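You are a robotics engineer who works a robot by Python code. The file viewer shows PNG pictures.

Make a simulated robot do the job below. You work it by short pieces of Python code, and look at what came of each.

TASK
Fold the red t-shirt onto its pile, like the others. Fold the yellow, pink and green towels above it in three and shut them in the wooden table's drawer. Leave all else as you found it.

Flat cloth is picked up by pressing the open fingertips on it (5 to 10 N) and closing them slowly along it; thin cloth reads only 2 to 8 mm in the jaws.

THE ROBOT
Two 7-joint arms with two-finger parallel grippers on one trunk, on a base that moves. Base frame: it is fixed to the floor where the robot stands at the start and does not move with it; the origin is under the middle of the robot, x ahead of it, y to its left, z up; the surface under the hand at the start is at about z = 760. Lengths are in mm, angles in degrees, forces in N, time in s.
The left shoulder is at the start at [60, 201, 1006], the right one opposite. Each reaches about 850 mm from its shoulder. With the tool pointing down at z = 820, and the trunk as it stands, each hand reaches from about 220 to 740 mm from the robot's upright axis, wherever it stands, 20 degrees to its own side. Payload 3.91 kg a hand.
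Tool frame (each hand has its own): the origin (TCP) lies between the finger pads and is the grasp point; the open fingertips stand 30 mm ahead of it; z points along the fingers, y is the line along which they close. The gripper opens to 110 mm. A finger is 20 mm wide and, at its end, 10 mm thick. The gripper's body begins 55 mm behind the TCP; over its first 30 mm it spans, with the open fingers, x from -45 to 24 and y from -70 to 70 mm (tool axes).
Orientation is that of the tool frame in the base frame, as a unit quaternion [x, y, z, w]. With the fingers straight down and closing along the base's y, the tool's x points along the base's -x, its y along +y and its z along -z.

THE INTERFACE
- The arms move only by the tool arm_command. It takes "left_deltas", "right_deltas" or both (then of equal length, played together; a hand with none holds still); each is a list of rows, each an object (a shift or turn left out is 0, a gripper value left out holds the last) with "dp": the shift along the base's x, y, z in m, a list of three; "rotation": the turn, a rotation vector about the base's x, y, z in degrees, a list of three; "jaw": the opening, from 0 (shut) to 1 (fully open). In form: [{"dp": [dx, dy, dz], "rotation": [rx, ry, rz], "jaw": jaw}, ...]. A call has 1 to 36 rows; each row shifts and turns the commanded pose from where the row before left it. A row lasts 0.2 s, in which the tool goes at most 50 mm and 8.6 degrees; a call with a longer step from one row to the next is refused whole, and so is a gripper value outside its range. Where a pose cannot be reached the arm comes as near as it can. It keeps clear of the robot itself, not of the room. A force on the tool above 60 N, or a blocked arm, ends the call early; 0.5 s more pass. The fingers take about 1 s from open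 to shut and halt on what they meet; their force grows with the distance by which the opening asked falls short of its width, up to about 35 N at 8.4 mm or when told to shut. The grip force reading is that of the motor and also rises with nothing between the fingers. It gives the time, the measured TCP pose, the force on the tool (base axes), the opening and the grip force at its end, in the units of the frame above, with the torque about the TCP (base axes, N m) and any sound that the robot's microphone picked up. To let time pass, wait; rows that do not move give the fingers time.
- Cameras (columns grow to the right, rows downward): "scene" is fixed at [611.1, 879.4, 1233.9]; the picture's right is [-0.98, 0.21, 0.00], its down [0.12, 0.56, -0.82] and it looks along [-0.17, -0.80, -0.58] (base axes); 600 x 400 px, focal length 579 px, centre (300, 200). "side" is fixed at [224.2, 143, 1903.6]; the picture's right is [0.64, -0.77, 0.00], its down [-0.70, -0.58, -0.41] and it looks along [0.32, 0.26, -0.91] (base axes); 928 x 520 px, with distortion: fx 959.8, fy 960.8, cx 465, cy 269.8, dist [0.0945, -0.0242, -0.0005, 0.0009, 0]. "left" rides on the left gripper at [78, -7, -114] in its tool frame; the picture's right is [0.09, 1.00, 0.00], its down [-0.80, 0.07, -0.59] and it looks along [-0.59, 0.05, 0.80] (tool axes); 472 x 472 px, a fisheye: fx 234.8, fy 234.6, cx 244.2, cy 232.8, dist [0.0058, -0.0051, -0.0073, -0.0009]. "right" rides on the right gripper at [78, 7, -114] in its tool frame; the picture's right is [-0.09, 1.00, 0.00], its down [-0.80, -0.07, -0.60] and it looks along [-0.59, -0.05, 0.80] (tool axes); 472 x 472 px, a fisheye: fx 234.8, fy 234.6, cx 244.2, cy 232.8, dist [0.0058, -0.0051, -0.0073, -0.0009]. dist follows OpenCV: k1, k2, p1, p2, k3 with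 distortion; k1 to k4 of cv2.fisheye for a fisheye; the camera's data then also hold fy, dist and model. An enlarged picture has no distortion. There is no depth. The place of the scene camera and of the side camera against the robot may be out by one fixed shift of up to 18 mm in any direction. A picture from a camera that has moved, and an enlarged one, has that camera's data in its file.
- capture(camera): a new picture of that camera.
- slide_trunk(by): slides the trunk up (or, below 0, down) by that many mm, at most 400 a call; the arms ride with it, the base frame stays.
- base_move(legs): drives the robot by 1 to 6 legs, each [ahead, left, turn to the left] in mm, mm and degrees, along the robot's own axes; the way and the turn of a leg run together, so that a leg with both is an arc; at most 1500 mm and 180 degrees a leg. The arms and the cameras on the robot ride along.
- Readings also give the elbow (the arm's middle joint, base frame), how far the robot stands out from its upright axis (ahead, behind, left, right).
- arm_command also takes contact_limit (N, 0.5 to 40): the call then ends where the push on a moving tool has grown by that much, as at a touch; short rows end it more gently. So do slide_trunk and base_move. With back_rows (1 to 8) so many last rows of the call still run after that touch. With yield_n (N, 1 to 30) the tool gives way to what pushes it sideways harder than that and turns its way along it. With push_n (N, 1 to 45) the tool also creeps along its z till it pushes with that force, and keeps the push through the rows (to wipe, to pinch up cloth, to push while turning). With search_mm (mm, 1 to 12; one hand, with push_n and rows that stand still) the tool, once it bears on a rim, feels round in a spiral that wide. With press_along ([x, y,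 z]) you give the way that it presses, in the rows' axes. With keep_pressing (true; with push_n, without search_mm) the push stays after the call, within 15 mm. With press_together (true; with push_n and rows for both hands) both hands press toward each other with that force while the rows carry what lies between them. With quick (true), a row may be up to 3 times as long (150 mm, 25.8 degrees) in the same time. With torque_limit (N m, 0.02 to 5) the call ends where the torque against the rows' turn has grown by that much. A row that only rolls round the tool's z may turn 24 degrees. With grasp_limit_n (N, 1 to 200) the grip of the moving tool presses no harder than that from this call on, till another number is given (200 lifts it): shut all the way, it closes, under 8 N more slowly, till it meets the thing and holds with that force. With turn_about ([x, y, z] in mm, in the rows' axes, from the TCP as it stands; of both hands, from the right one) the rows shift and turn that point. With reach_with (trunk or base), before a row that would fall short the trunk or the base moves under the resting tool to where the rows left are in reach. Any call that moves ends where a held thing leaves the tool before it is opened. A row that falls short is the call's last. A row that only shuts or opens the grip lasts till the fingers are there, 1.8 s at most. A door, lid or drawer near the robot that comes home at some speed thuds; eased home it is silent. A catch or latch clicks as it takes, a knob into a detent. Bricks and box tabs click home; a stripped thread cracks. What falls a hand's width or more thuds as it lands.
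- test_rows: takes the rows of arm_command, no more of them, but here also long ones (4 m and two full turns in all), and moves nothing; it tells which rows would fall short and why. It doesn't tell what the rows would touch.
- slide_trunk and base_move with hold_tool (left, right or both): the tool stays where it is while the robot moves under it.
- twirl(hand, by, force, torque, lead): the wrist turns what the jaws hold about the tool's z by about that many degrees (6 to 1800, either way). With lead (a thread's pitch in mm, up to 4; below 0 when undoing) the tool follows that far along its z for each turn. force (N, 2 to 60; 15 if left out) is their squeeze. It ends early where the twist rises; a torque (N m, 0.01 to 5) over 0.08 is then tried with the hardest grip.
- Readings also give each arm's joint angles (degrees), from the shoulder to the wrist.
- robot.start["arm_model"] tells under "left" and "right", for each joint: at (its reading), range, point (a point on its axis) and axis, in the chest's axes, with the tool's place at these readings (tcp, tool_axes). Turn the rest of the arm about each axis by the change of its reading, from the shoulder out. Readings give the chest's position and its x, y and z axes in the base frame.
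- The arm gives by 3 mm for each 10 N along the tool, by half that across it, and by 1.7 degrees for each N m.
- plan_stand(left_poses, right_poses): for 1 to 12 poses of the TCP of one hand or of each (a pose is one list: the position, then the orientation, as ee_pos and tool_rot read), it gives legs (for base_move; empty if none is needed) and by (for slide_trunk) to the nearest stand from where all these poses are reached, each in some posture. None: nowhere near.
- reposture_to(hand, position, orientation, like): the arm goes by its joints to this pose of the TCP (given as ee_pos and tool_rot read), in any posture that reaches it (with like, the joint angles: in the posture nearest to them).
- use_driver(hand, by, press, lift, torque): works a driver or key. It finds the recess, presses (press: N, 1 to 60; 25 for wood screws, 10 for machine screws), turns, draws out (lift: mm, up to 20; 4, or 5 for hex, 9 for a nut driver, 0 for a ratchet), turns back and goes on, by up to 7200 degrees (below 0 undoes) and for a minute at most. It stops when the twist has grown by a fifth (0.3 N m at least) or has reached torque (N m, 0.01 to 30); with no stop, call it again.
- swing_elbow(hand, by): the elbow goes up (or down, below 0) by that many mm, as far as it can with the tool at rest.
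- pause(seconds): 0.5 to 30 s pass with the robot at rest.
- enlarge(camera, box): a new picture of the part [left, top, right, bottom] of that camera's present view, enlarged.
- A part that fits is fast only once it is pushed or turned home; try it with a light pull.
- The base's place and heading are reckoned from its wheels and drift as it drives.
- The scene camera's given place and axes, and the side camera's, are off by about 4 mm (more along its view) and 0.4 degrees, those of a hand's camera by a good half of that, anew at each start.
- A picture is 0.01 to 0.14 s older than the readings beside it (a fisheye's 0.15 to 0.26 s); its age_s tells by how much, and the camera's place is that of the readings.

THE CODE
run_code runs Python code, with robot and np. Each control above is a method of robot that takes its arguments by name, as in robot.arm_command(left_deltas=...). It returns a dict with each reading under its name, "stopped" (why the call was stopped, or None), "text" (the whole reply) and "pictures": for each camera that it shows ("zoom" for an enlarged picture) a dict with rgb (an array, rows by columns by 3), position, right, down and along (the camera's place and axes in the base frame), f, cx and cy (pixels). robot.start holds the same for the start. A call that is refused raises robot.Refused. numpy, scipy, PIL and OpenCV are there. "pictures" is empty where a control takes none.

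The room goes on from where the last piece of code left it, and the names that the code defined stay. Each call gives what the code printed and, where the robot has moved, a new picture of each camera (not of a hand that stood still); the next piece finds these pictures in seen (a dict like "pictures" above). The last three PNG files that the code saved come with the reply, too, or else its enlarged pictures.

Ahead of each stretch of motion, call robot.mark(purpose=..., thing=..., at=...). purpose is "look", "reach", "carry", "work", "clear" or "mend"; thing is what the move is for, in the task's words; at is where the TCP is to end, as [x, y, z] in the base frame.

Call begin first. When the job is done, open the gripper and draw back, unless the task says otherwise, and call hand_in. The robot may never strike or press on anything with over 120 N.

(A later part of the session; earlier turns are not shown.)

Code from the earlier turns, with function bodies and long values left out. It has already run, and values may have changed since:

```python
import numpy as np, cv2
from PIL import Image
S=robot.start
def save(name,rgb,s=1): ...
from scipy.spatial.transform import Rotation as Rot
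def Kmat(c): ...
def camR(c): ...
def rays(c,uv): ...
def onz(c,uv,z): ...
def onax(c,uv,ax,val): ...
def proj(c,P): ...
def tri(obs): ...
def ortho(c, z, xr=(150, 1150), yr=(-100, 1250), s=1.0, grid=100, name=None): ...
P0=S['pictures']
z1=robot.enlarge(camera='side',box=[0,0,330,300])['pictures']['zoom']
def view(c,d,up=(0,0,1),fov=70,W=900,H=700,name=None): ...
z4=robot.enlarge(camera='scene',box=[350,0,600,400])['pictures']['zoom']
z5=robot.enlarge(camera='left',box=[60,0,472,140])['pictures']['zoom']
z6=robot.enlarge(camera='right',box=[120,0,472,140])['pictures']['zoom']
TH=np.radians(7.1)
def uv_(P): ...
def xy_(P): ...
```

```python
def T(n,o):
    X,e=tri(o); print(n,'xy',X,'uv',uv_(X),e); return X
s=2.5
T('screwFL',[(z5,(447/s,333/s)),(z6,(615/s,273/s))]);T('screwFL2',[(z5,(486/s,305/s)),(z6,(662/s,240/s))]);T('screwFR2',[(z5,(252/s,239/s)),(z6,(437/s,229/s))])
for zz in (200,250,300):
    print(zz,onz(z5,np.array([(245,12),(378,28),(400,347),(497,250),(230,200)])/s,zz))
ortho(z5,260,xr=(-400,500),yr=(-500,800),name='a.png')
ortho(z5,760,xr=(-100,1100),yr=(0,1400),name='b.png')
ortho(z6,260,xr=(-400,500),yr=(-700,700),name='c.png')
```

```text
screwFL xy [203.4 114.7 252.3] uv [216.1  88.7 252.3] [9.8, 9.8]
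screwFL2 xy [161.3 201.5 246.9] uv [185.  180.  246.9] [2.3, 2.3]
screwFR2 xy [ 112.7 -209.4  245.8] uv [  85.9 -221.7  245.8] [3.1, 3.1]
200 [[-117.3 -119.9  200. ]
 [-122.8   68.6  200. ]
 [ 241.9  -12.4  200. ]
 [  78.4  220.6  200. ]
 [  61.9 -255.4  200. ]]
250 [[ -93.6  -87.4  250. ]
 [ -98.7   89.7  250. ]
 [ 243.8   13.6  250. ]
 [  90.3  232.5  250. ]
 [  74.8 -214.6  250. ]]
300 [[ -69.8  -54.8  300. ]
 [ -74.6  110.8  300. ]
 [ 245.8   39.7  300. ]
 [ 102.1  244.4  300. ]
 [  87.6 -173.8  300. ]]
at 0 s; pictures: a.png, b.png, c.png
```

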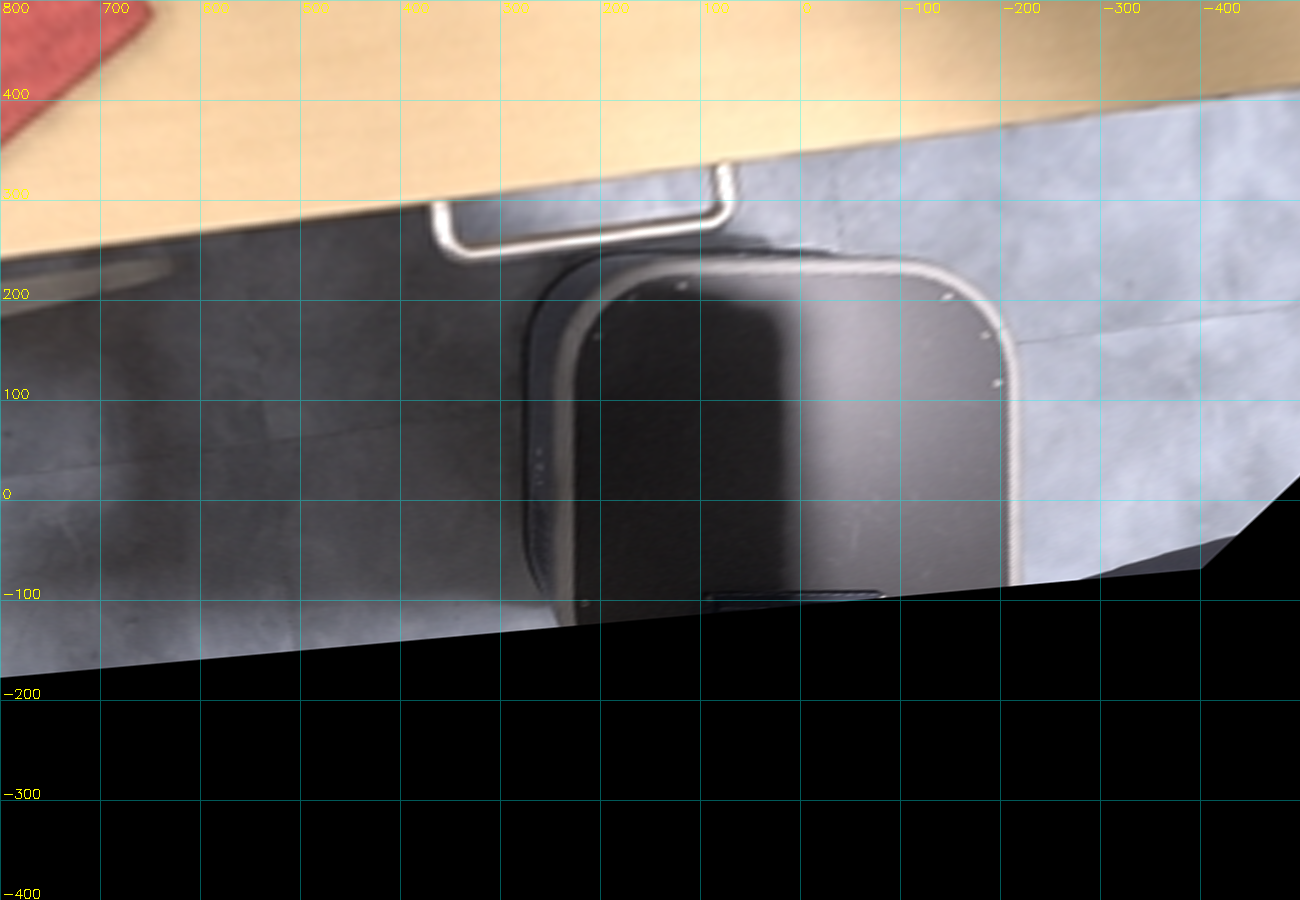

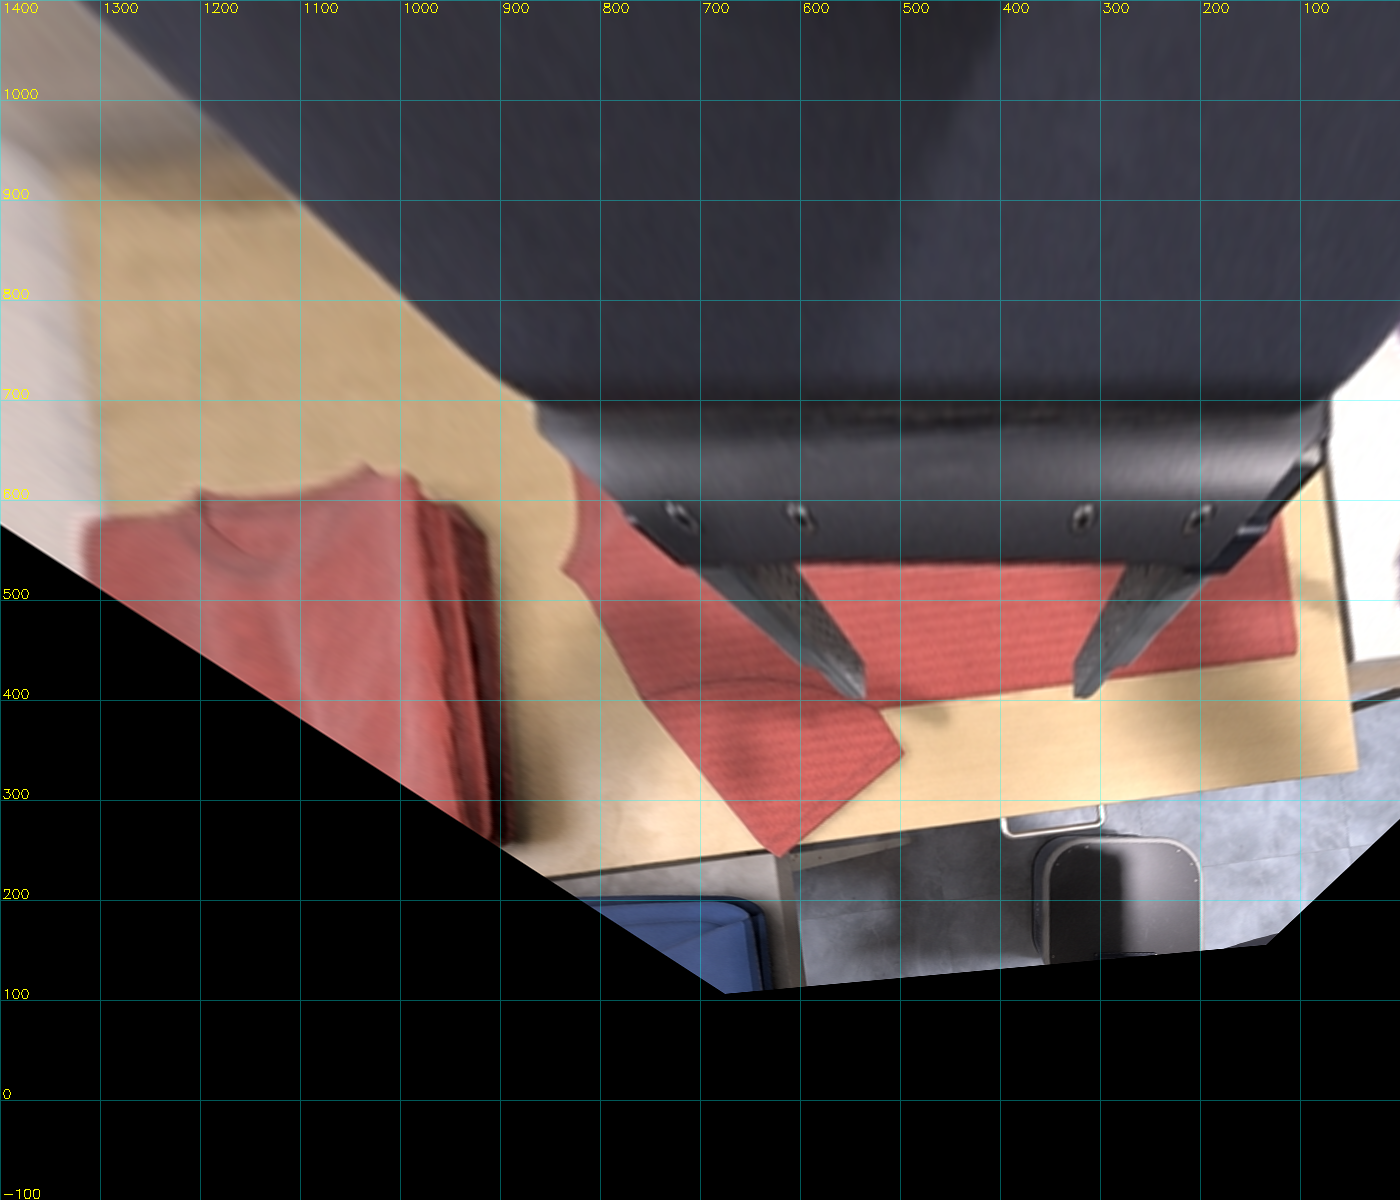

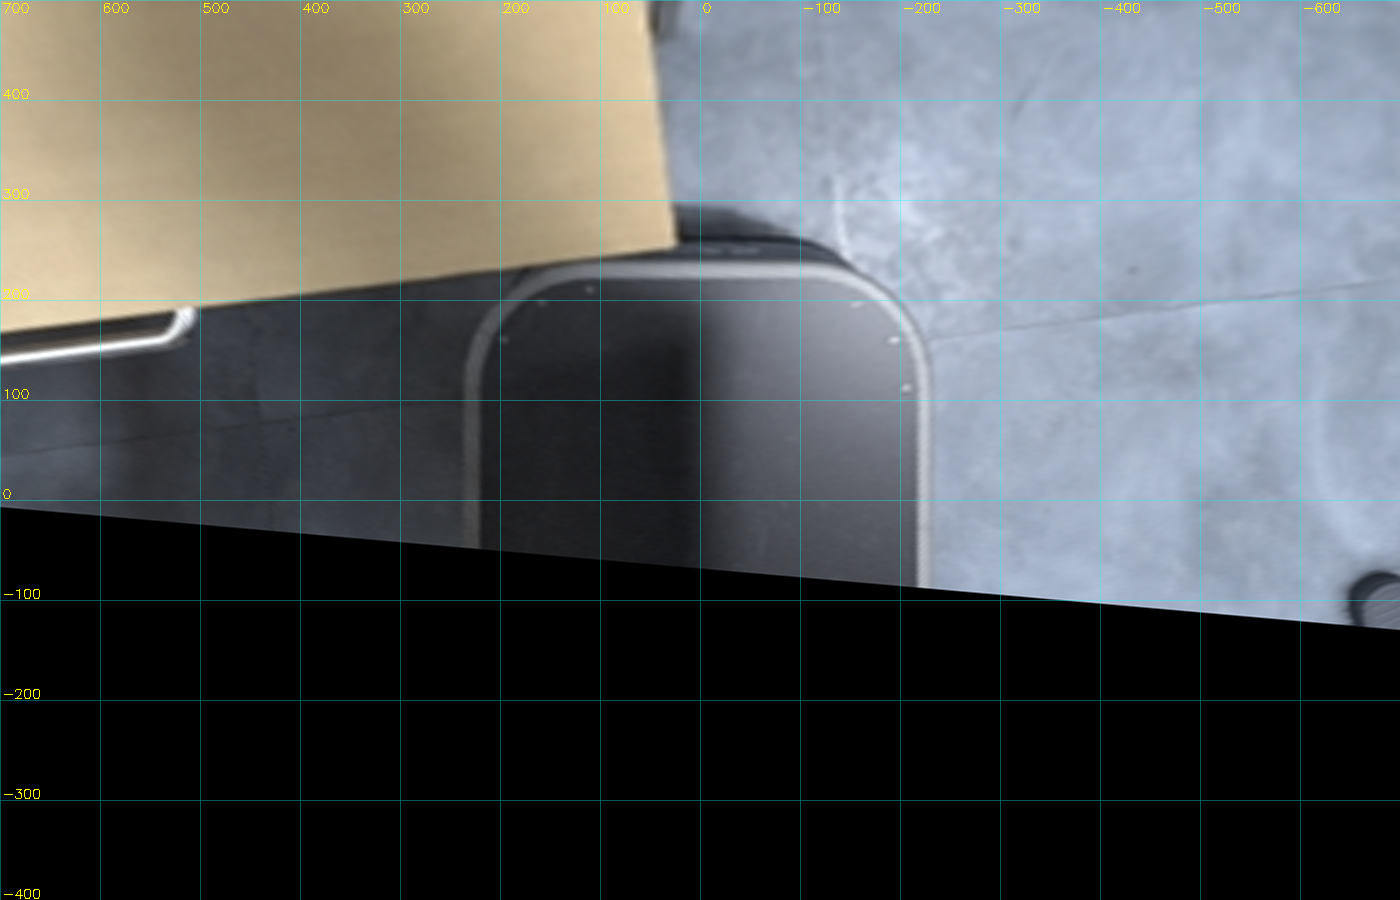

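```python
z7=robot.enlarge(camera='scene',box=[390,0,600,200])['pictures']['zoom']
z8=robot.enlarge(camera='left',box=[400,180,472,330])['pictures']['zoom']
z9=robot.enlarge(camera='side',box=[0,0,250,290])['pictures']['zoom']
for z in (z7,z8,z9): print({a:(b if a!='rgb' else b.shape) for a,b in z.items()})
```

```text
{'position': array([ 611.1,  879.4, 1233.9]), 'right': array([-1. ,  0.2,  0. ]), 'down': array([ 0.1,  0.6, -0.8]), 'along': array([-0.2, -0.8, -0.6]), 'f': 1157.5, 'cx': 0.0, 'cy': 400.0, 'age_s': 0.032, 'rgb': (400, 600, 3)}
{'position': array([ 274. ,  416.7, 1023.8]), 'right': array([-0.1,  1. ,  0. ]), 'down': array([0.8, 0.1, 0.6]), 'along': array([ 0.6,  0.1, -0.8]), 'f': 441.3, 'cx': -306.4, 'cy': 156.3, 'age_s': 0.173, 'rgb': (472, 472, 3)}
{'position': array([ 224.2,  143. , 1903.6]), 'right': array([ 0.6, -0.8,  0. ]), 'down': array([-0.7, -0.6, -0.4]), 'along': array([ 0.3,  0.3, -0.9]), 'f': 1736.5, 'cx': 866.1, 'cy': 481.8, 'age_s': 0.031, 'rgb': (518, 928, 3)}
at 0 s; pictures: 008_zoom.png, 009_zoom.png, 010_zoom.png
```

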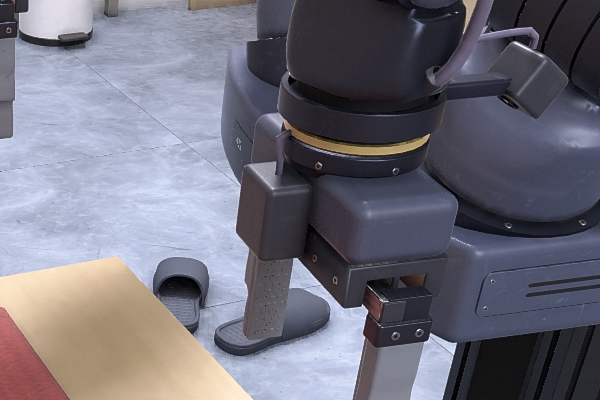

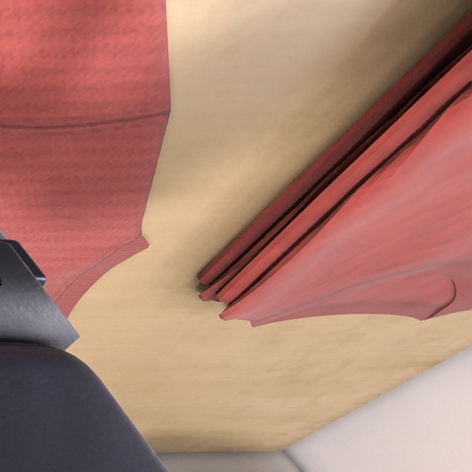

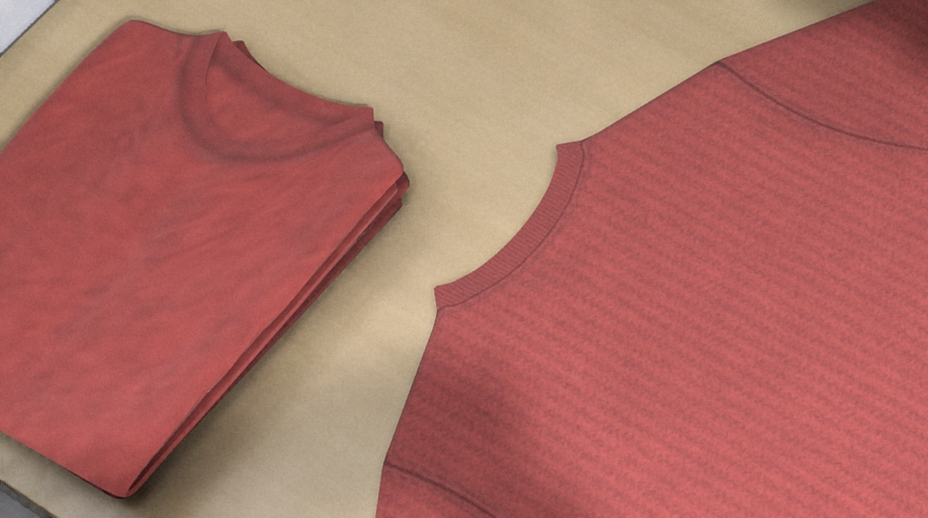

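```python
T('pile neckR',[(z8,(252,326)),(z9,(372,108))]);T('pile neckL',[(z8,(421,320)),(z9,(225,32))]);T('pile shR',[(z8,(221,317)),(z9,(402,163))])
T('shirt neck',[(z8,(149,244)),(z9,(436,286))]);T('shirt sh',[(z8,(171,110)),(z9,(385,464))])
print('pile pts z=795',uv_(onz(z9,[(125,497),(404,175),(130,19),(0,430),(0,155),(372,108),(225,32)],795)))
print('wall',uv_(onz(z9,[(0,55),(55,0)],760)),uv_(onz(z8,[(282,451),(471,352),(170,452)],760)))
print('shirt side',uv_(onz(P0['side'],[(803,230),(531,87),(560,70),(383,37),(294,83),(226,162),(197,260),(178,413),(645,518),(548,519),(395,417)],762)))
print('shirt left',uv_(onz(P0['left'],np.array([(126,521),(794,471),(765,385),(1028,246),(1092,538),(1076,672),(34,373),(640,220)])/2.5,762)))
print('chest side y=215', onax(z7,[(440,343),(599,326),(460,230)],1,215), onax(z7,[(440,343),(599,326),(460,230)],1,180))
print('chest front x=150', onax(z7,[(225,100),(240,185)],0,150))
AM=S['arm_model']
def fk(side,q):
    m=AM[side]; R=np.eye(3); t=np.zeros(3); pts=[]; axs=[]
    for i in range(7):
        p=R@np.array(m['point'][i])+t; a=R@np.array(m['axis'][i]); a/=np.linalg.norm(a)
        pts.append(p); axs.append(a)
        Ri=Rot.from_rotvec(a*np.radians(q[i]-m['at'][i])).as_matrix()
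        R=Ri@R; t=Ri@(t-p)+p
    return R@np.array(m['tcp'])+t, R@np.array(m['tool_axes']).T, np.array(pts), np.array(axs)
print(fk('left',S['left_joint angles'])[:2])
```

```text
pile neckR xy [604.7 970.  786.3] uv [719.9 887.8 786.3] [5.1, 5.1]
pile neckL xy [ 578.9 1110.5  789.5] uv [ 711.7 1030.5  789.5] [5.3, 5.3]
pile shR xy [580.8 908.3 795.9] uv [688.6 829.5 795.9] [5.1, 5.1]
shirt neck xy [529.6 830.3 763.4] uv [628.2 758.5 763.4] [5.8, 5.8]
shirt sh xy [400.7 747.7 767.9] uv [490.  692.5 767.9] [5.1, 5.1]
pile pts z=795 [[ 370.4  812.5  795. ]
 [ 684.9  818.1  795. ]
 [ 682.6 1095.   795. ]
 [ 361.2  922.8  795. ]
 [ 532.  1089.6  795. ]
 [ 719.8  878.2  795. ]
 [ 713.7 1022.9  795. ]]
wall [[ 612.2 1189.7  760. ]
 [ 677.7 1191.5  760. ]] [[1093.7 1226.2  760. ]
 [ 821.9 1230.9  760. ]
 [1090.5 1061.4  760. ]]
shirt side [[ 960.4   49.9  762. ]
 [ 962.1  467.2  762. ]
 [1009.1  447.3  762. ]
 [ 919.6  693.1  762. ]
 [ 785.2  753.5  762. ]
 [ 631.3  753.6  762. ]
 [ 495.2  693.1  762. ]
 [ 324.2  581.8  762. ]
 [ 520.    46.3  762. ]
 [ 457.8  139.7  762. ]
 [ 461.   357.6  762. ]]
shirt left [[454.9  53.9 762. ]
 [450.5 468.9 762. ]
 [405.2 449.7 762. ]
 [318.  587.  762. ]
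 [491.8 702.5 762. ]
 [626.3 763.8 762. ]
 [334.9   6.1 762. ]
 [329.1 392.4 762. ]]
chest side y=215 [[118.6 215.  753.5]
 [-20.7 215.  750.5]
 [126.3 215.  851.1]] [[ 92.7 180.  728.2]
 [-54.  180.  725.1]
 [100.8 180.  830.9]]
chest front x=150 [[ 150.  -171.4  806.9]
 [ 150.  -110.8  741.6]]
(array([348.8, 422.1, -93.1]), array([[-1., -0.,  0.],
       [-0.,  1.,  0.],
       [-0.,  0., -1.]]))
at 0 s; pictures: none, as the robot has not moved
```

```python
ST=dict(S)
def upd(r):
    global ST
    for k,v in r.items():
        if k not in('pictures','text'): ST[k]=v
    return r
def brief(r):
    upd(r)
    print('t',r.get('clock'),'stopped',r.get('stopped'))
    for h in('left','right'):
        if h+'_ee_pos' in r:
            print(' ',h,'uv',uv_(r[h+'_ee_pos']),'F',np.array(r[h+'_contact_force']),'w',r[h+'_grip_width'],'gf',r[h+'_finger_force'],'elb',uv_(r[h+'_elbow']),'q',np.round(r[h+'_joint angles']))
    if 'robot x, y, heading' in r:
        b=r['robot x, y, heading']; print('  base uv',uv_(np.array([b[0],b[1],0]))[:2],'hd',round(b[2]-np.degrees(TH),1),'chest z',r['chest position'][2])
    ex=[l for l in r['text'].split('\n') if not any(l.startswith(p) for p in('left_','right_','clock','trunk travel','robot x','stands out','chest'))]
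    if ex: print('  |',' / '.join(ex)[:700])
    return r
RT=Rot.from_euler('z',TH)
R0=Rot.from_quat([0,1,0,0])
def ori(yaw=0,tilt=0,az=0):
    # table frame: tool down turned by yaw, then fingers leaned by tilt toward azimuth az (0 = away from the robot)
    a=np.radians(az); ax=np.array([np.sin(a),-np.cos(a),0])
    return RT*Rot.from_rotvec(ax*np.radians(tilt))*Rot.from_euler('z',yaw,degrees=True)*R0
def cur(h): return uv_(np.array(ST[h+'_ee_pos'],float)),Rot.from_quat(ST[h+'_tool_rot'])
def base_to(u,v,hd,**kw):
    b=ST['robot x, y, heading']; tgt=xy_(np.array([u,v,0.]))[:2]; t=hd+np.degrees(TH)-b[2]
    a=np.radians(b[2]+t/2); d=tgt-np.array(b[:2]); k=np.sinc(np.radians(t/2)/np.pi)
    leg=[float((d[0]*np.cos(a)+d[1]*np.sin(a))/k),float((-d[0]*np.sin(a)+d[1]*np.cos(a))/k),float(t)]
    print('leg',np.array(leg))
    return brief(robot.base_move(legs=[leg],**kw))
print(ori(0,30).apply([0,0,1]))
robot.mark(purpose='reach',thing='red t-shirt',at=[float(a) for a in xy_(np.array([350,574,830.]))])
r=base_to(80,310,0)
```

```text
[ 0.5  0.1 -0.9]
leg [ 62.  315.    6.9]
t 2.5 stopped None
  left uv [432.5 730.2 909.9] F [ 0.1 -0.2 -0.1] w 110.0 gf 0.0 elb [ 198.5  647.4 1308. ] q [ 26.  11.  -5. 108. -21.  52. -19.]
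  right uv [522.7 345.7 930.2] F [0.3 0.  0. ] w 110.0 gf 0.0 elb [ 319.2  159.8 1286. ] q [-39.  44.  -6.  88. -14.  61.  43.]
  base uv [ 78.4 307.5] hd -0.2 chest z 1005.4
at 2 s; pictures: scene, right, left, side
```

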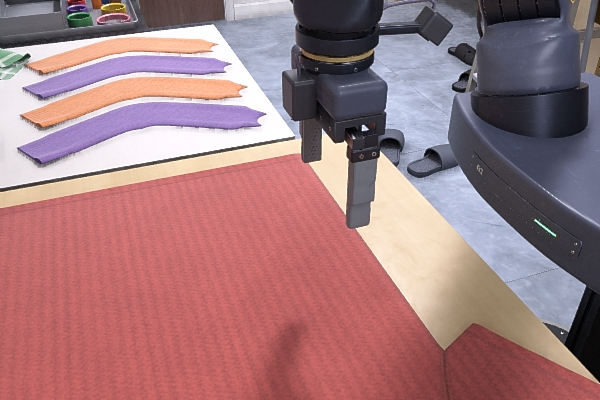

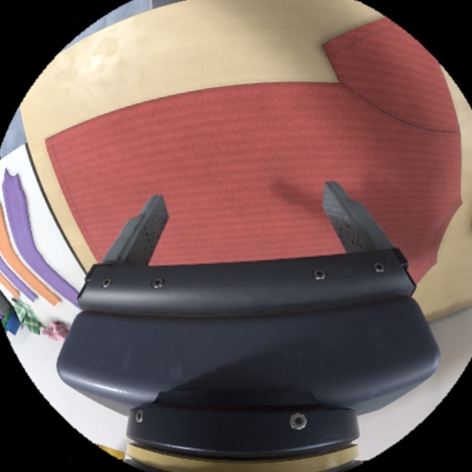

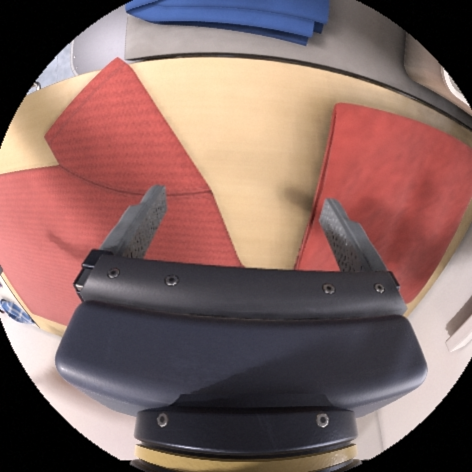

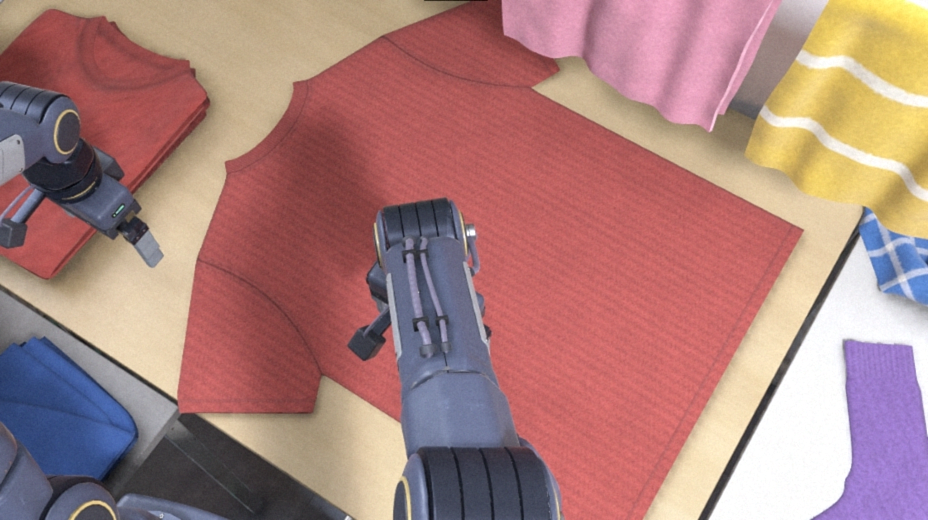

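```python
def orth(c,z=762,ur=(250,1150),vr=(-50,1250),s=1.0,grid=100,name=None,marks=()):
    H=int((ur[1]-ur[0])*s); W=int((vr[1]-vr[0])*s)
    X,Y=np.meshgrid(ur[1]-np.arange(H)/s,vr[1]-np.arange(W)/s,indexing='ij')
    uv=proj(c,xy_(np.stack([X.ravel(),Y.ravel(),np.full(X.size,float(z))],1))).reshape(H,W,2).astype(np.float32)
    im=cv2.remap(np.ascontiguousarray(c['rgb']).astype(np.uint8),uv[...,0],uv[...,1],cv2.INTER_CUBIC)
    if grid:
        ov=im.copy(); us=range(int(np.ceil(ur[0]/grid)*grid),int(ur[1])+1,grid); vs=range(int(np.ceil(vr[0]/grid)*grid),int(vr[1])+1,grid)
        for x in us: r=int(round((ur[1]-x)*s)); cv2.line(ov,(0,r),(W,r),(0,255,255),1)
        for y in vs: q=int(round((vr[1]-y)*s)); cv2.line(ov,(q,0),(q,H),(0,255,255),1)
        im=cv2.addWeighted(ov,0.3,im,0.7,0)
        for x in us: cv2.putText(im,str(x),(2,int(round((ur[1]-x)*s))-2),0,0.45,(255,255,0),1)
        for y in vs: cv2.putText(im,str(y),(int(round((vr[1]-y)*s))+2,12),0,0.45,(255,255,0),1)
    for m in marks: cv2.circle(im,(int(round((vr[1]-m[1])*s)),int(round((ur[1]-m[0])*s))),3,(0,0,255),-1)
    if name: Image.fromarray(im).save(name)
    return im
def wide(h): return robot.enlarge(camera=h,box=[0,0,472,472])['pictures']['zoom']
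wl=wide('left'); wr=wide('right')
SH=[(453,53),(451,469),(405,450),(318,587),(492,701),(627,761),(785,760),(961,53),(961,469)]
orth(seen['right'],ur=(250,800),name='a.png',marks=SH)
orth(seen['left'],z=790,ur=(200,800),vr=(400,1300),s=1.4,name='b.png')
save('c.png',np.hstack([wl['rgb'],wr['rgb']]),1.7)
print(wl['f'],wl['cx'])
```

```text
110.1 235.8
at 2 s; pictures: a.png, b.png, c.png
```

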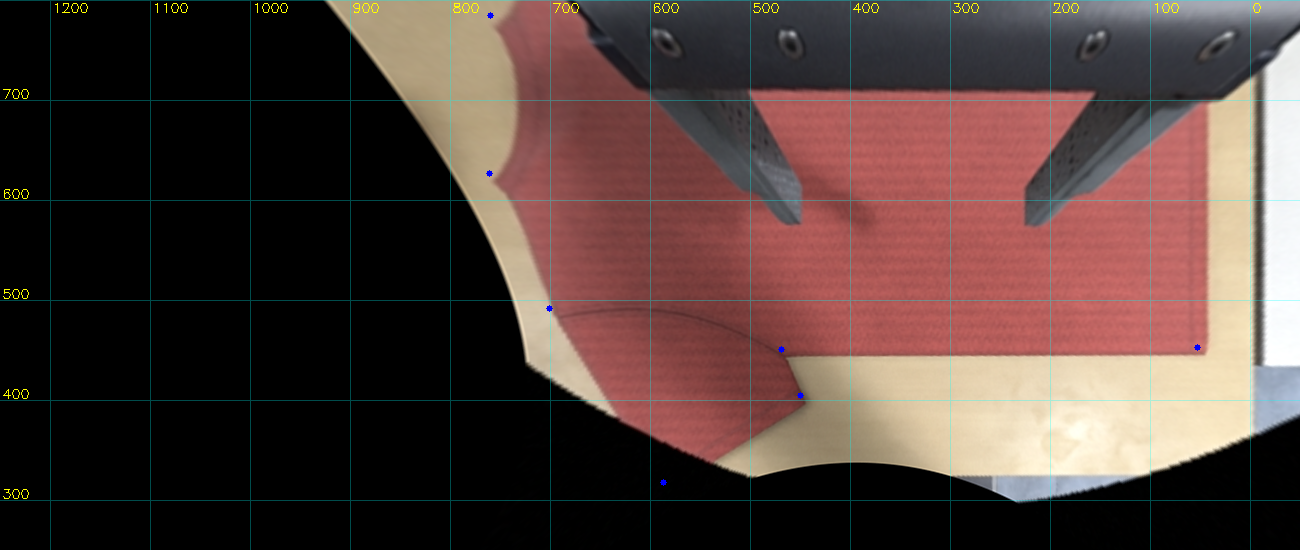

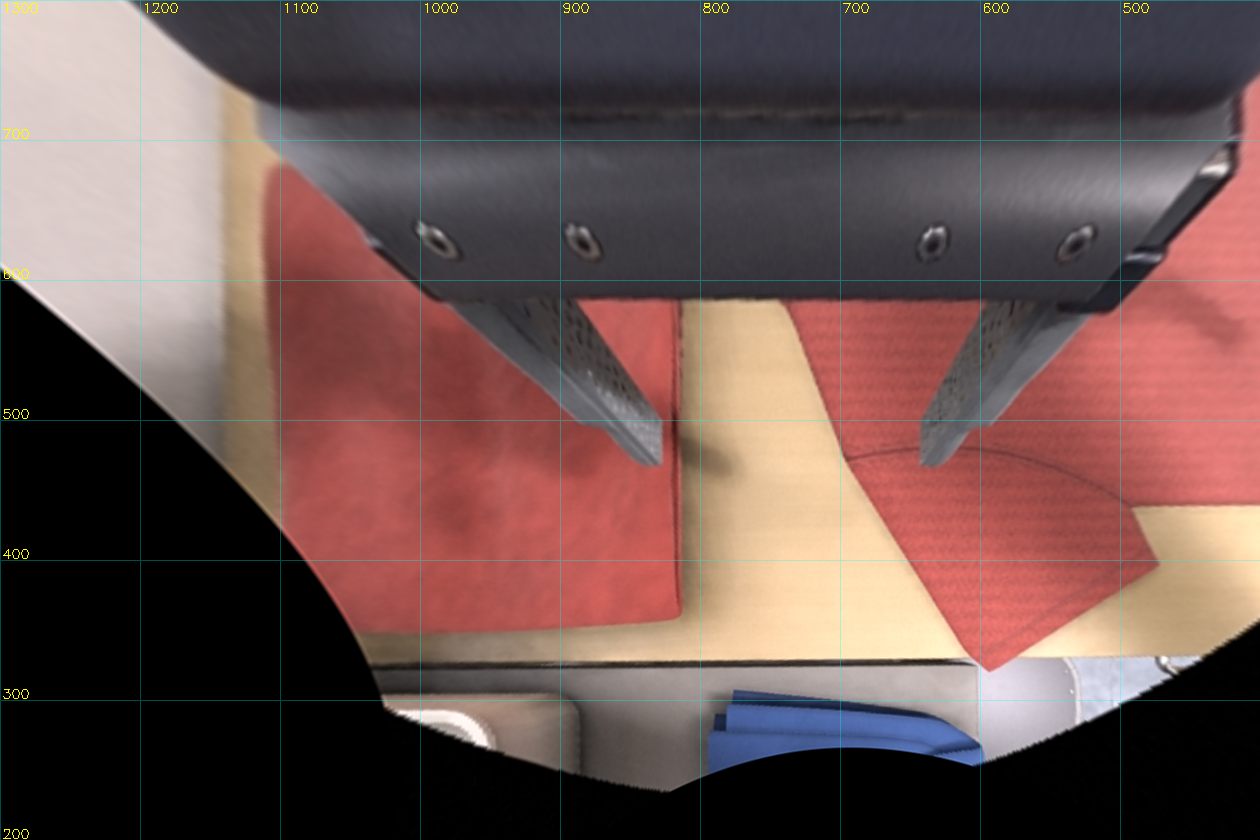

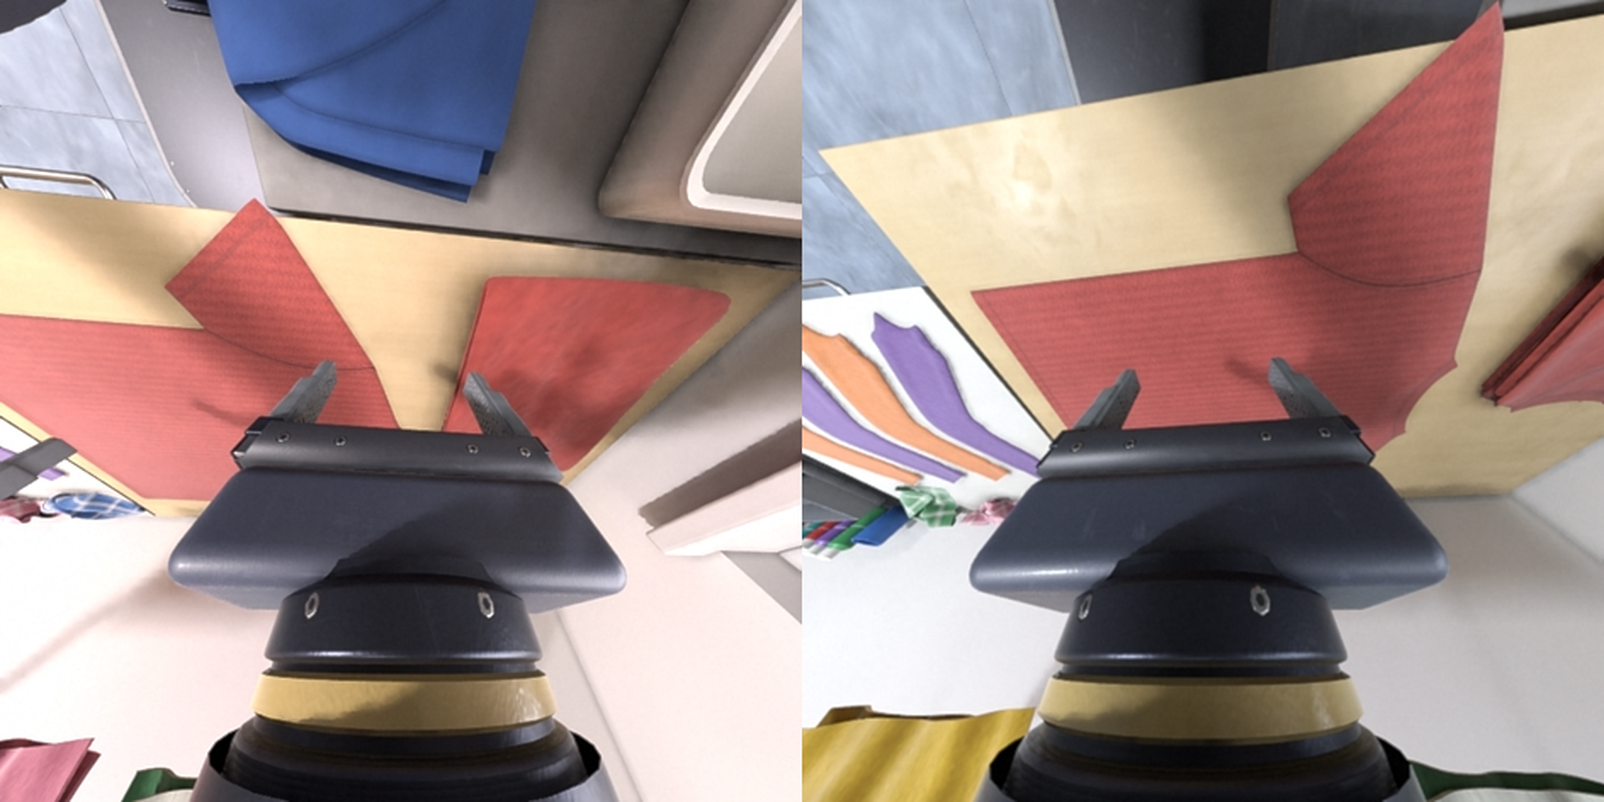

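```python
from scipy.spatial.transform import Slerp
from scipy.interpolate import PchipInterpolator
def plan(way,step=40,rstep=7.5,ease=True,n=None):
    # way: hand -> list of (pos_uv, Rot or None, jaw_mm or None); all hands with the same number of waypoints; smooth path
    hs=list(way); K=len(way[hs[0]]); D={}
    for h in hs:
        p,R=cur(h); Ps=[p]; Rs=[R]; Js=[JAW[h]]
        for w in way[h]:
            Ps.append(np.array(w[0],float) if w[0] is not None else Ps[-1]); Rs.append(w[1] if len(w)>1 and w[1] is not None else Rs[-1]); Js.append(w[2] if len(w)>2 and w[2] is not None else Js[-1])
        D[h]=(np.array(Ps),Rs,np.array(Js,float))
    seg=[max(0.3,max(max(np.linalg.norm(D[h][0][k+1]-D[h][0][k])/step,np.degrees((D[h][1][k+1]*D[h][1][k].inv()).magnitude())/rstep) for h in hs)) for k in range(K)]
    t=np.r_[0,np.cumsum(seg)]; N=n or max(1,int(np.ceil(t[-1]))+(1 if ease and t[-1]>2 else 0))
    while True:
        w=np.ones(N)
        if ease and N>3: w[0]=0.55; w[-1]=0.45
        s=np.minimum(np.r_[0,np.cumsum(w)]/w.sum()*t[-1],t[-1]); out={}; ok=True
        for h in hs:
            Ps,Rs,Js=D[h]; P=xy_(PchipInterpolator(t,Ps)(s)); RR=Slerp(t,Rot.concatenate(Rs))(s); J=np.interp(s,t,Js); rows=[]
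            for i in range(N):
                dp=P[i+1]-P[i]; rv=np.degrees((RR[i+1]*RR[i].inv()).as_rotvec())
                if np.linalg.norm(dp)>49.5 or np.linalg.norm(rv)>8.5: ok=False
                row={'dp':[float(a) for a in dp/1000],'rotation':[float(a) for a in rv]}
                if np.ptp(Js)>1e-6: row['jaw']=float(np.clip(J[i+1]/110,0,1))
                rows.append(row)
            out[h+'_deltas']=rows
        if ok: return out,{h:D[h][2][-1] for h in hs}
        N+=1
JAW={'left':110.,'right':110.}
def go(left=None,right=None,step=40,rstep=7.5,ease=True,n=None,test=False,**kw):
    way={h:w for h,w in(('left',left),('right',right)) if w}
    out,J=plan(way,step,rstep,ease,n); N=len(next(iter(out.values())))
    if test:
        print(N,'rows:',robot.test_rows(**{k:v[:36] for k,v in out.items()})['text'][:900]); return
    for i in range(0,N,36):
        r=robot.arm_command(**{k:v[i:i+36] for k,v in out.items()},**kw); upd(r)
        if r['stopped']: break
    JAW.update(J); return brief(r)
def mark(p,t,at): robot.mark(purpose=p,thing=t,at=[float(a) for a in xy_(np.array(at,float))])
print('sill',uv_(onax({**wl,'position':uv_(wl['position']),'right':uv_(wl['right']),'down':uv_(wl['down']),'along':uv_(wl['along'])},np.array([(718,551),(640,512),(800,425)])/1.7,1,1200))*0)
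def tf(c): return {**c,'position':uv_(c['position']),'right':uv_(c['right']),'down':uv_(c['down']),'along':uv_(c['along'])}
for vv in (1200,1160,1130): print(vv,onax(tf(wl),np.array([(718,551),(640,512),(800,425),(650,534),(667,555),(800,458),(800,518)])/1.7,1,vv))
L=[((345,570,835),ori(),40)]; R_=[((460,78,835),ori(),40)]
go(L,R_,test=True)
mark('reach','red t-shirt',(345,570,835))
r=go(L,R_)
```

```text
sill [[0. 0. 0.]
 [0. 0. 0.]
 [0. 0. 0.]]
1200 [[ 644.4 1200.   937.2]
 [ 689.7 1200.   866.5]
 [ 466.7 1200.   865.4]
 [ 705.3 1200.   896.6]
 [ 708.4 1200.   925.7]
 [ 496.7 1200.   889. ]
 [ 550.6 1200.   931.3]]
1160 [[ 620.1 1160.   944.4]
 [ 661.5 1160.   879.7]
 [ 457.3 1160.   878.7]
 [ 675.8 1160.   907.3]
 [ 678.7 1160.   933.9]
 [ 484.8 1160.   900.3]
 [ 534.1 1160.   939.1]]
1130 [[ 601.8 1130.   949.9]
 [ 640.5 1130.   889.6]
 [ 450.2 1130.   888.7]
 [ 653.8 1130.   915.3]
 [ 656.4 1130.   940.1]
 [ 475.9 1130.   908.8]
 [ 521.8 1130.   944.9]]
9 rows: every row is in reach
t 5.3 stopped None
  left uv [344.2 569.2 835.6] F [ 0.3 -0.3  0.1] w 40.2 gf 0.2 elb [ 203.6  631.7 1314. ] q [  9.  11.  -4. 142. -42.  29.  24.]
  right uv [459.6  77.  835.7] F [ 0.   0.  -0.1] w 39.8 gf 0.1 elb [ 287.7   28.7 1299. ] q [-11.  27. -16. 121. -23.  34.  16.]
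  base uv [ 78.4 307.6] hd -0.2 chest z 1005.5
  | left joints allow a turn about the tool's z of: [210.0, -260.0] / right joints allow a turn about the tool's z of: [230.0, -220.0]
at 5 s; pictures: scene, right, left, side
```

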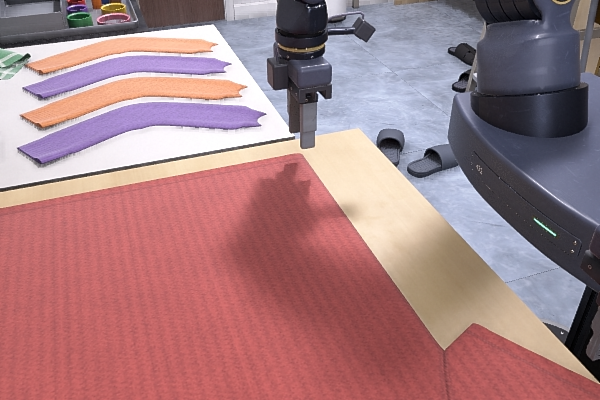

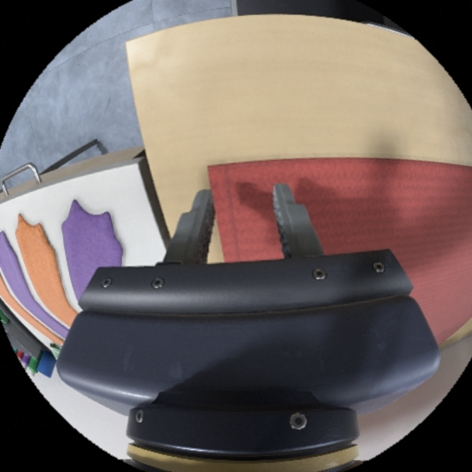

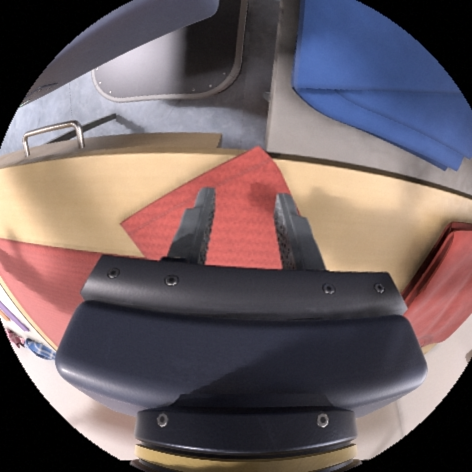

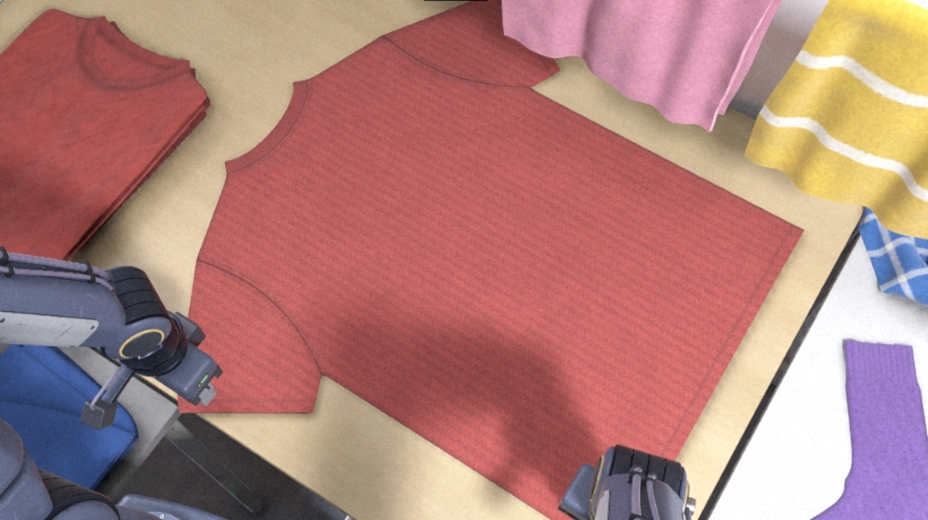

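```python
a=orth(seen['left'],ur=(250,480),vr=(420,680),s=2.7,grid=50,marks=[cur('left')[0]])
b=orth(seen['right'],ur=(310,540),vr=(-30,230),s=2.7,grid=50,marks=[cur('right')[0]])
save('a.png',np.hstack([a,b]))
wl2=wide('left'); save('b.png',wl2['rgb'],2.2)
```

```text
at 5 s; pictures: a.png, b.png
```

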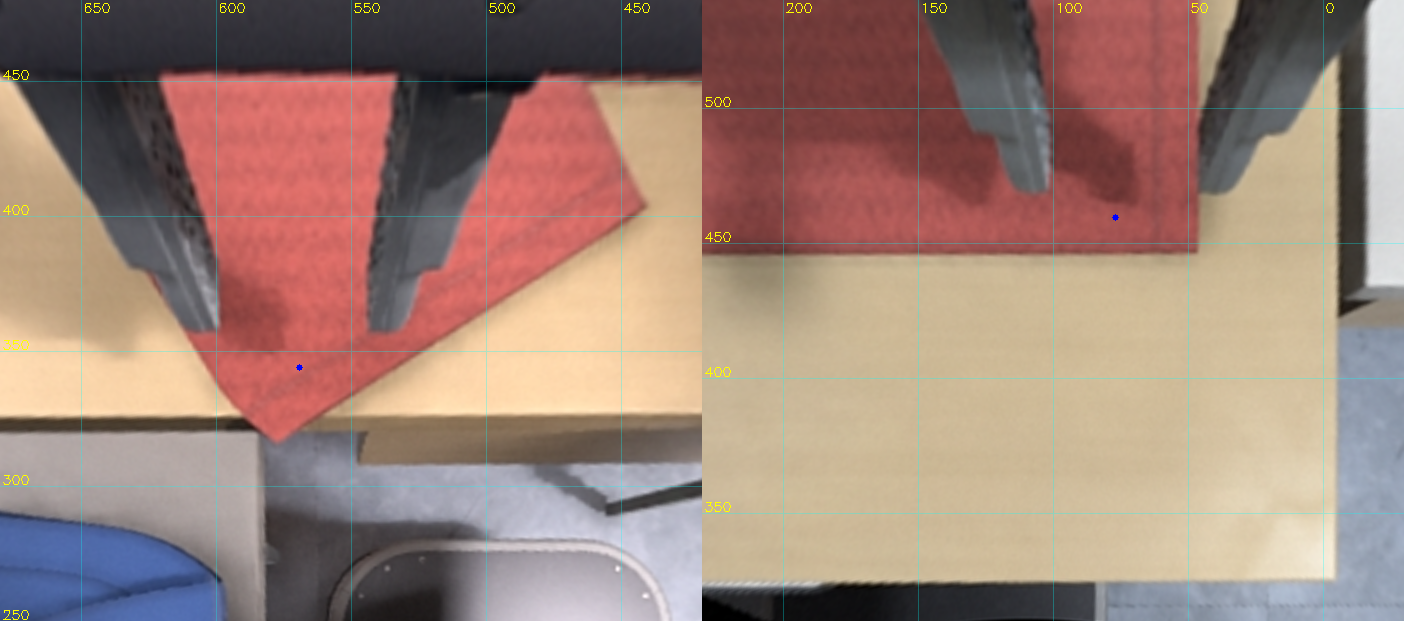

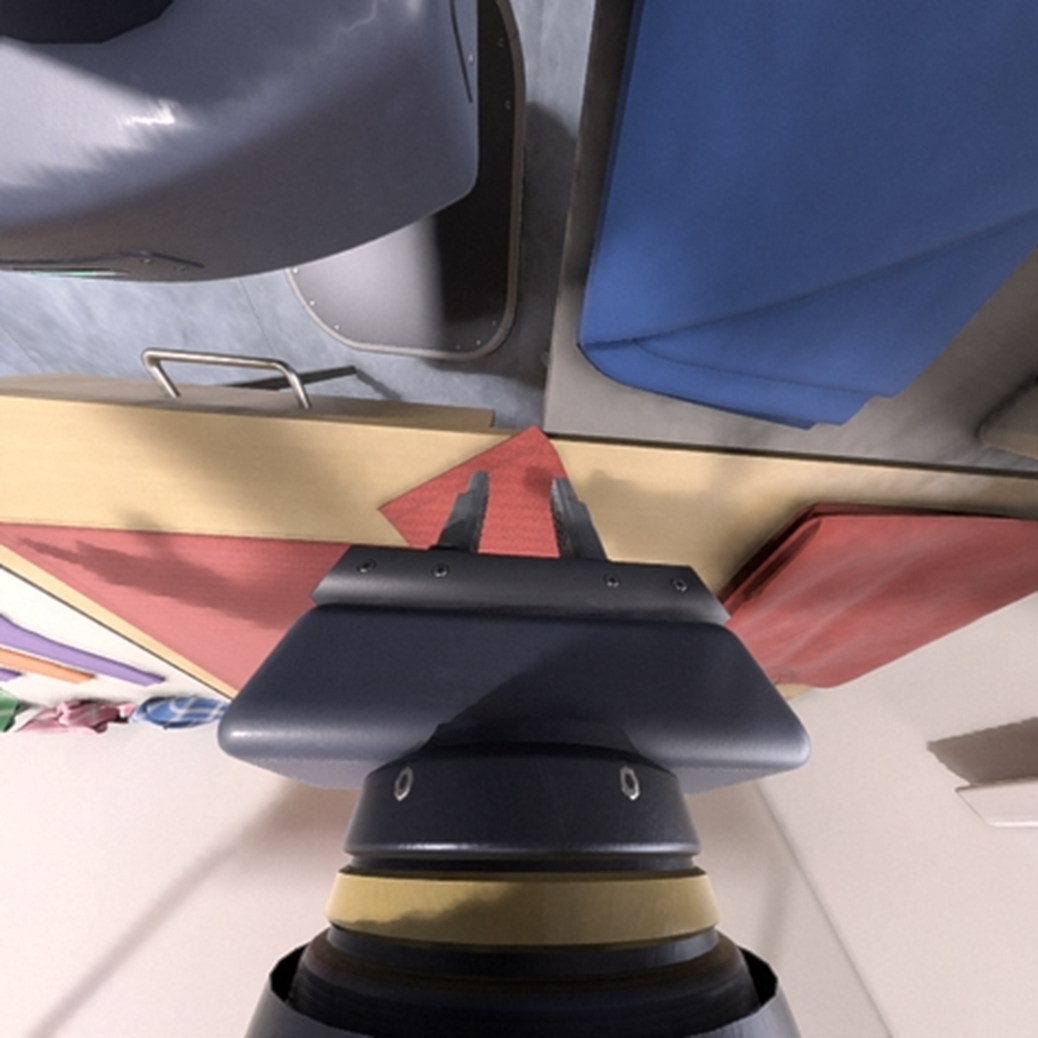

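```python
mark('reach','red t-shirt',(346,566,792))
r=go([((346,566,797),ori(),None)],[((459,78,797),ori(),None)],step=15)
still=lambda n:[{'dp':[0,0,0]} for i in range(n)]
r=brief(robot.arm_command(left_deltas=still(5),right_deltas=still(5),push_n=7))
```

```text
t 6.6 stopped None
  left uv [345.5 565.7 796.8] F [0.1 0.  0.3] w 40.2 gf 0.1 elb [ 263.5  627.2 1297. ] q [  6.  21. -10. 142. -54.  19.  37.]
  right uv [458.8  78.2 796.7] F [ 0.2  0.2 -0.1] w 39.8 gf 0.0 elb [ 322.    36.5 1281. ] q [ -9.  34. -17. 121. -24.  27.  17.]
  base uv [ 78.4 307.6] hd -0.2 chest z 1005.5
  | left joints allow a turn about the tool's z of: [220.0, -260.0] / right joints allow a turn about the tool's z of: [230.0, -220.0]
t 7.7 stopped None
  left uv [346.3 565.8 792.6] F [-0.2  0.3  5.6] w 40.2 gf 0.1 elb [ 270.5  626.4 1295. ] q [  5.  23. -11. 142. -56.  18.  38.]
  right uv [458.8  78.2 792.2] F [-0.6 -0.4  8.9] w 39.8 gf 0.1 elb [ 327.3   38.9 1278. ] q [-10.  34. -17. 121. -25.  26.  18.]
  base uv [ 78.4 307.6] hd -0.2 chest z 1005.8
  | left joints allow a turn about the tool's z of: [230.0, -260.0] / right joints allow a turn about the tool's z of: [240.0, -220.0]
at 8 s; pictures: scene, right, left, side
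```

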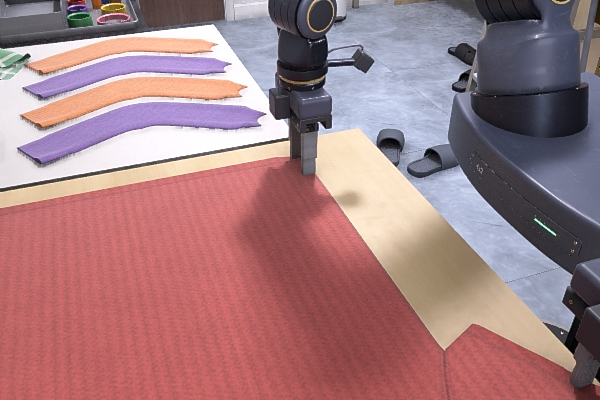

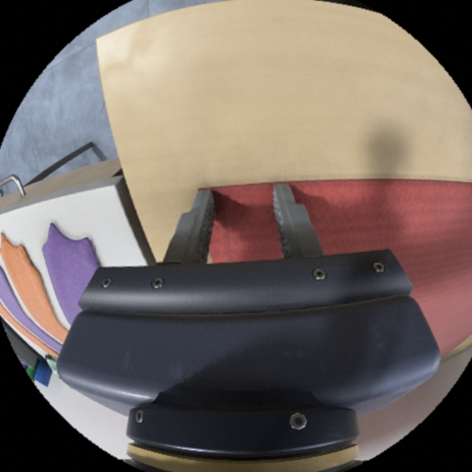

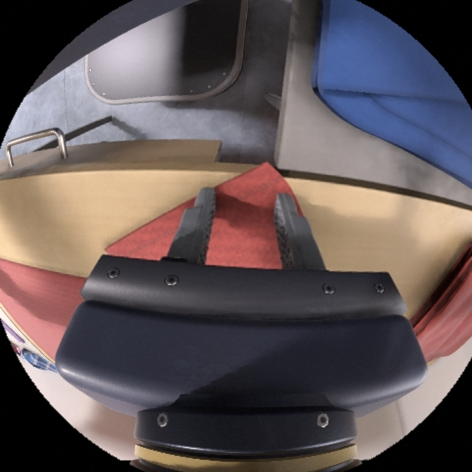

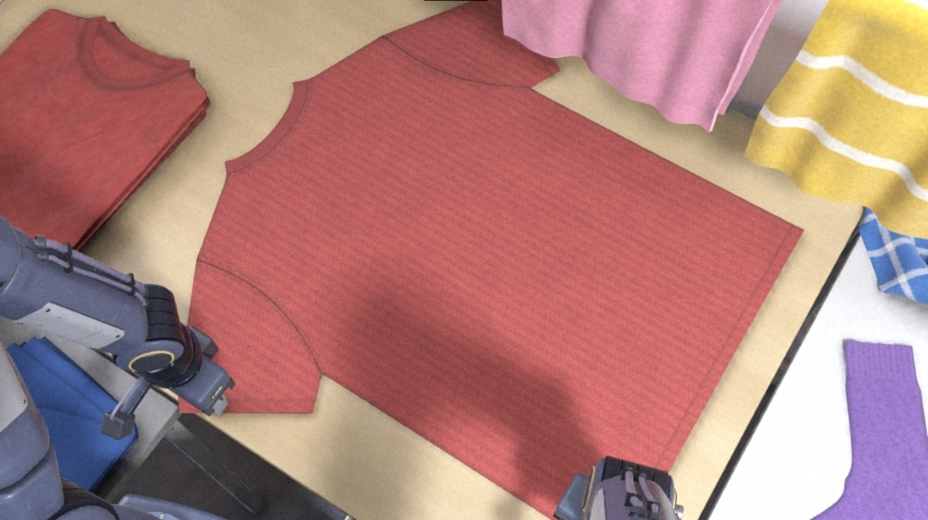

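```python
def pinch(shift,n=8,push=7,pre=0,**kw):
    out={}
    for h,sv in shift.items():
        d=xy_(np.array(sv,float))/n/1000; j0=JAW[h]
        out[h+'_deltas']=still(pre)+[{'dp':[float(a) for a in d],'jaw':float(j0*(1-(i+1)/n)/110)} for i in range(n)]+[{'dp':[0,0,0],'jaw':0.}]*3
        JAW[h]=0.
    return brief(robot.arm_command(**out,push_n=push,**kw))
mark('reach','red t-shirt',(346,566,792))
r=pinch({'left':(0,0,0),'right':(0,15,0)})
def zz(h,box=(150,110,330,290)): return robot.enlarge(camera=h,box=list(box))['pictures']['zoom']
def both(name='a.png',s=1.5): save(name,np.hstack([zz('left')['rgb'],zz('right')['rgb']]),s)
both()
```

```text
t 10.3 stopped None
  left uv [346.6 565.  792.6] F [ 1.7 -1.4  6.5] w 4.2 gf 7.0 elb [ 270.2  624.4 1295. ] q [  4.  23. -12. 142. -57.  18.  40.]
  right uv [459.5  92.6 792.3] F [-0.5 -0.5  7.7] w 3.4 gf 34.9 elb [ 329.5   48.6 1279. ] q [-12.  35. -17. 121. -24.  26.  20.]
  base uv [ 78.4 307.6] hd -0.2 chest z 1005.5
  | left joints allow a turn about the tool's z of: [230.0, -260.0] / right joints allow a turn about the tool's z of: [230.0, -230.0]
at 10 s; pictures: scene, right, left, side, a.png
```

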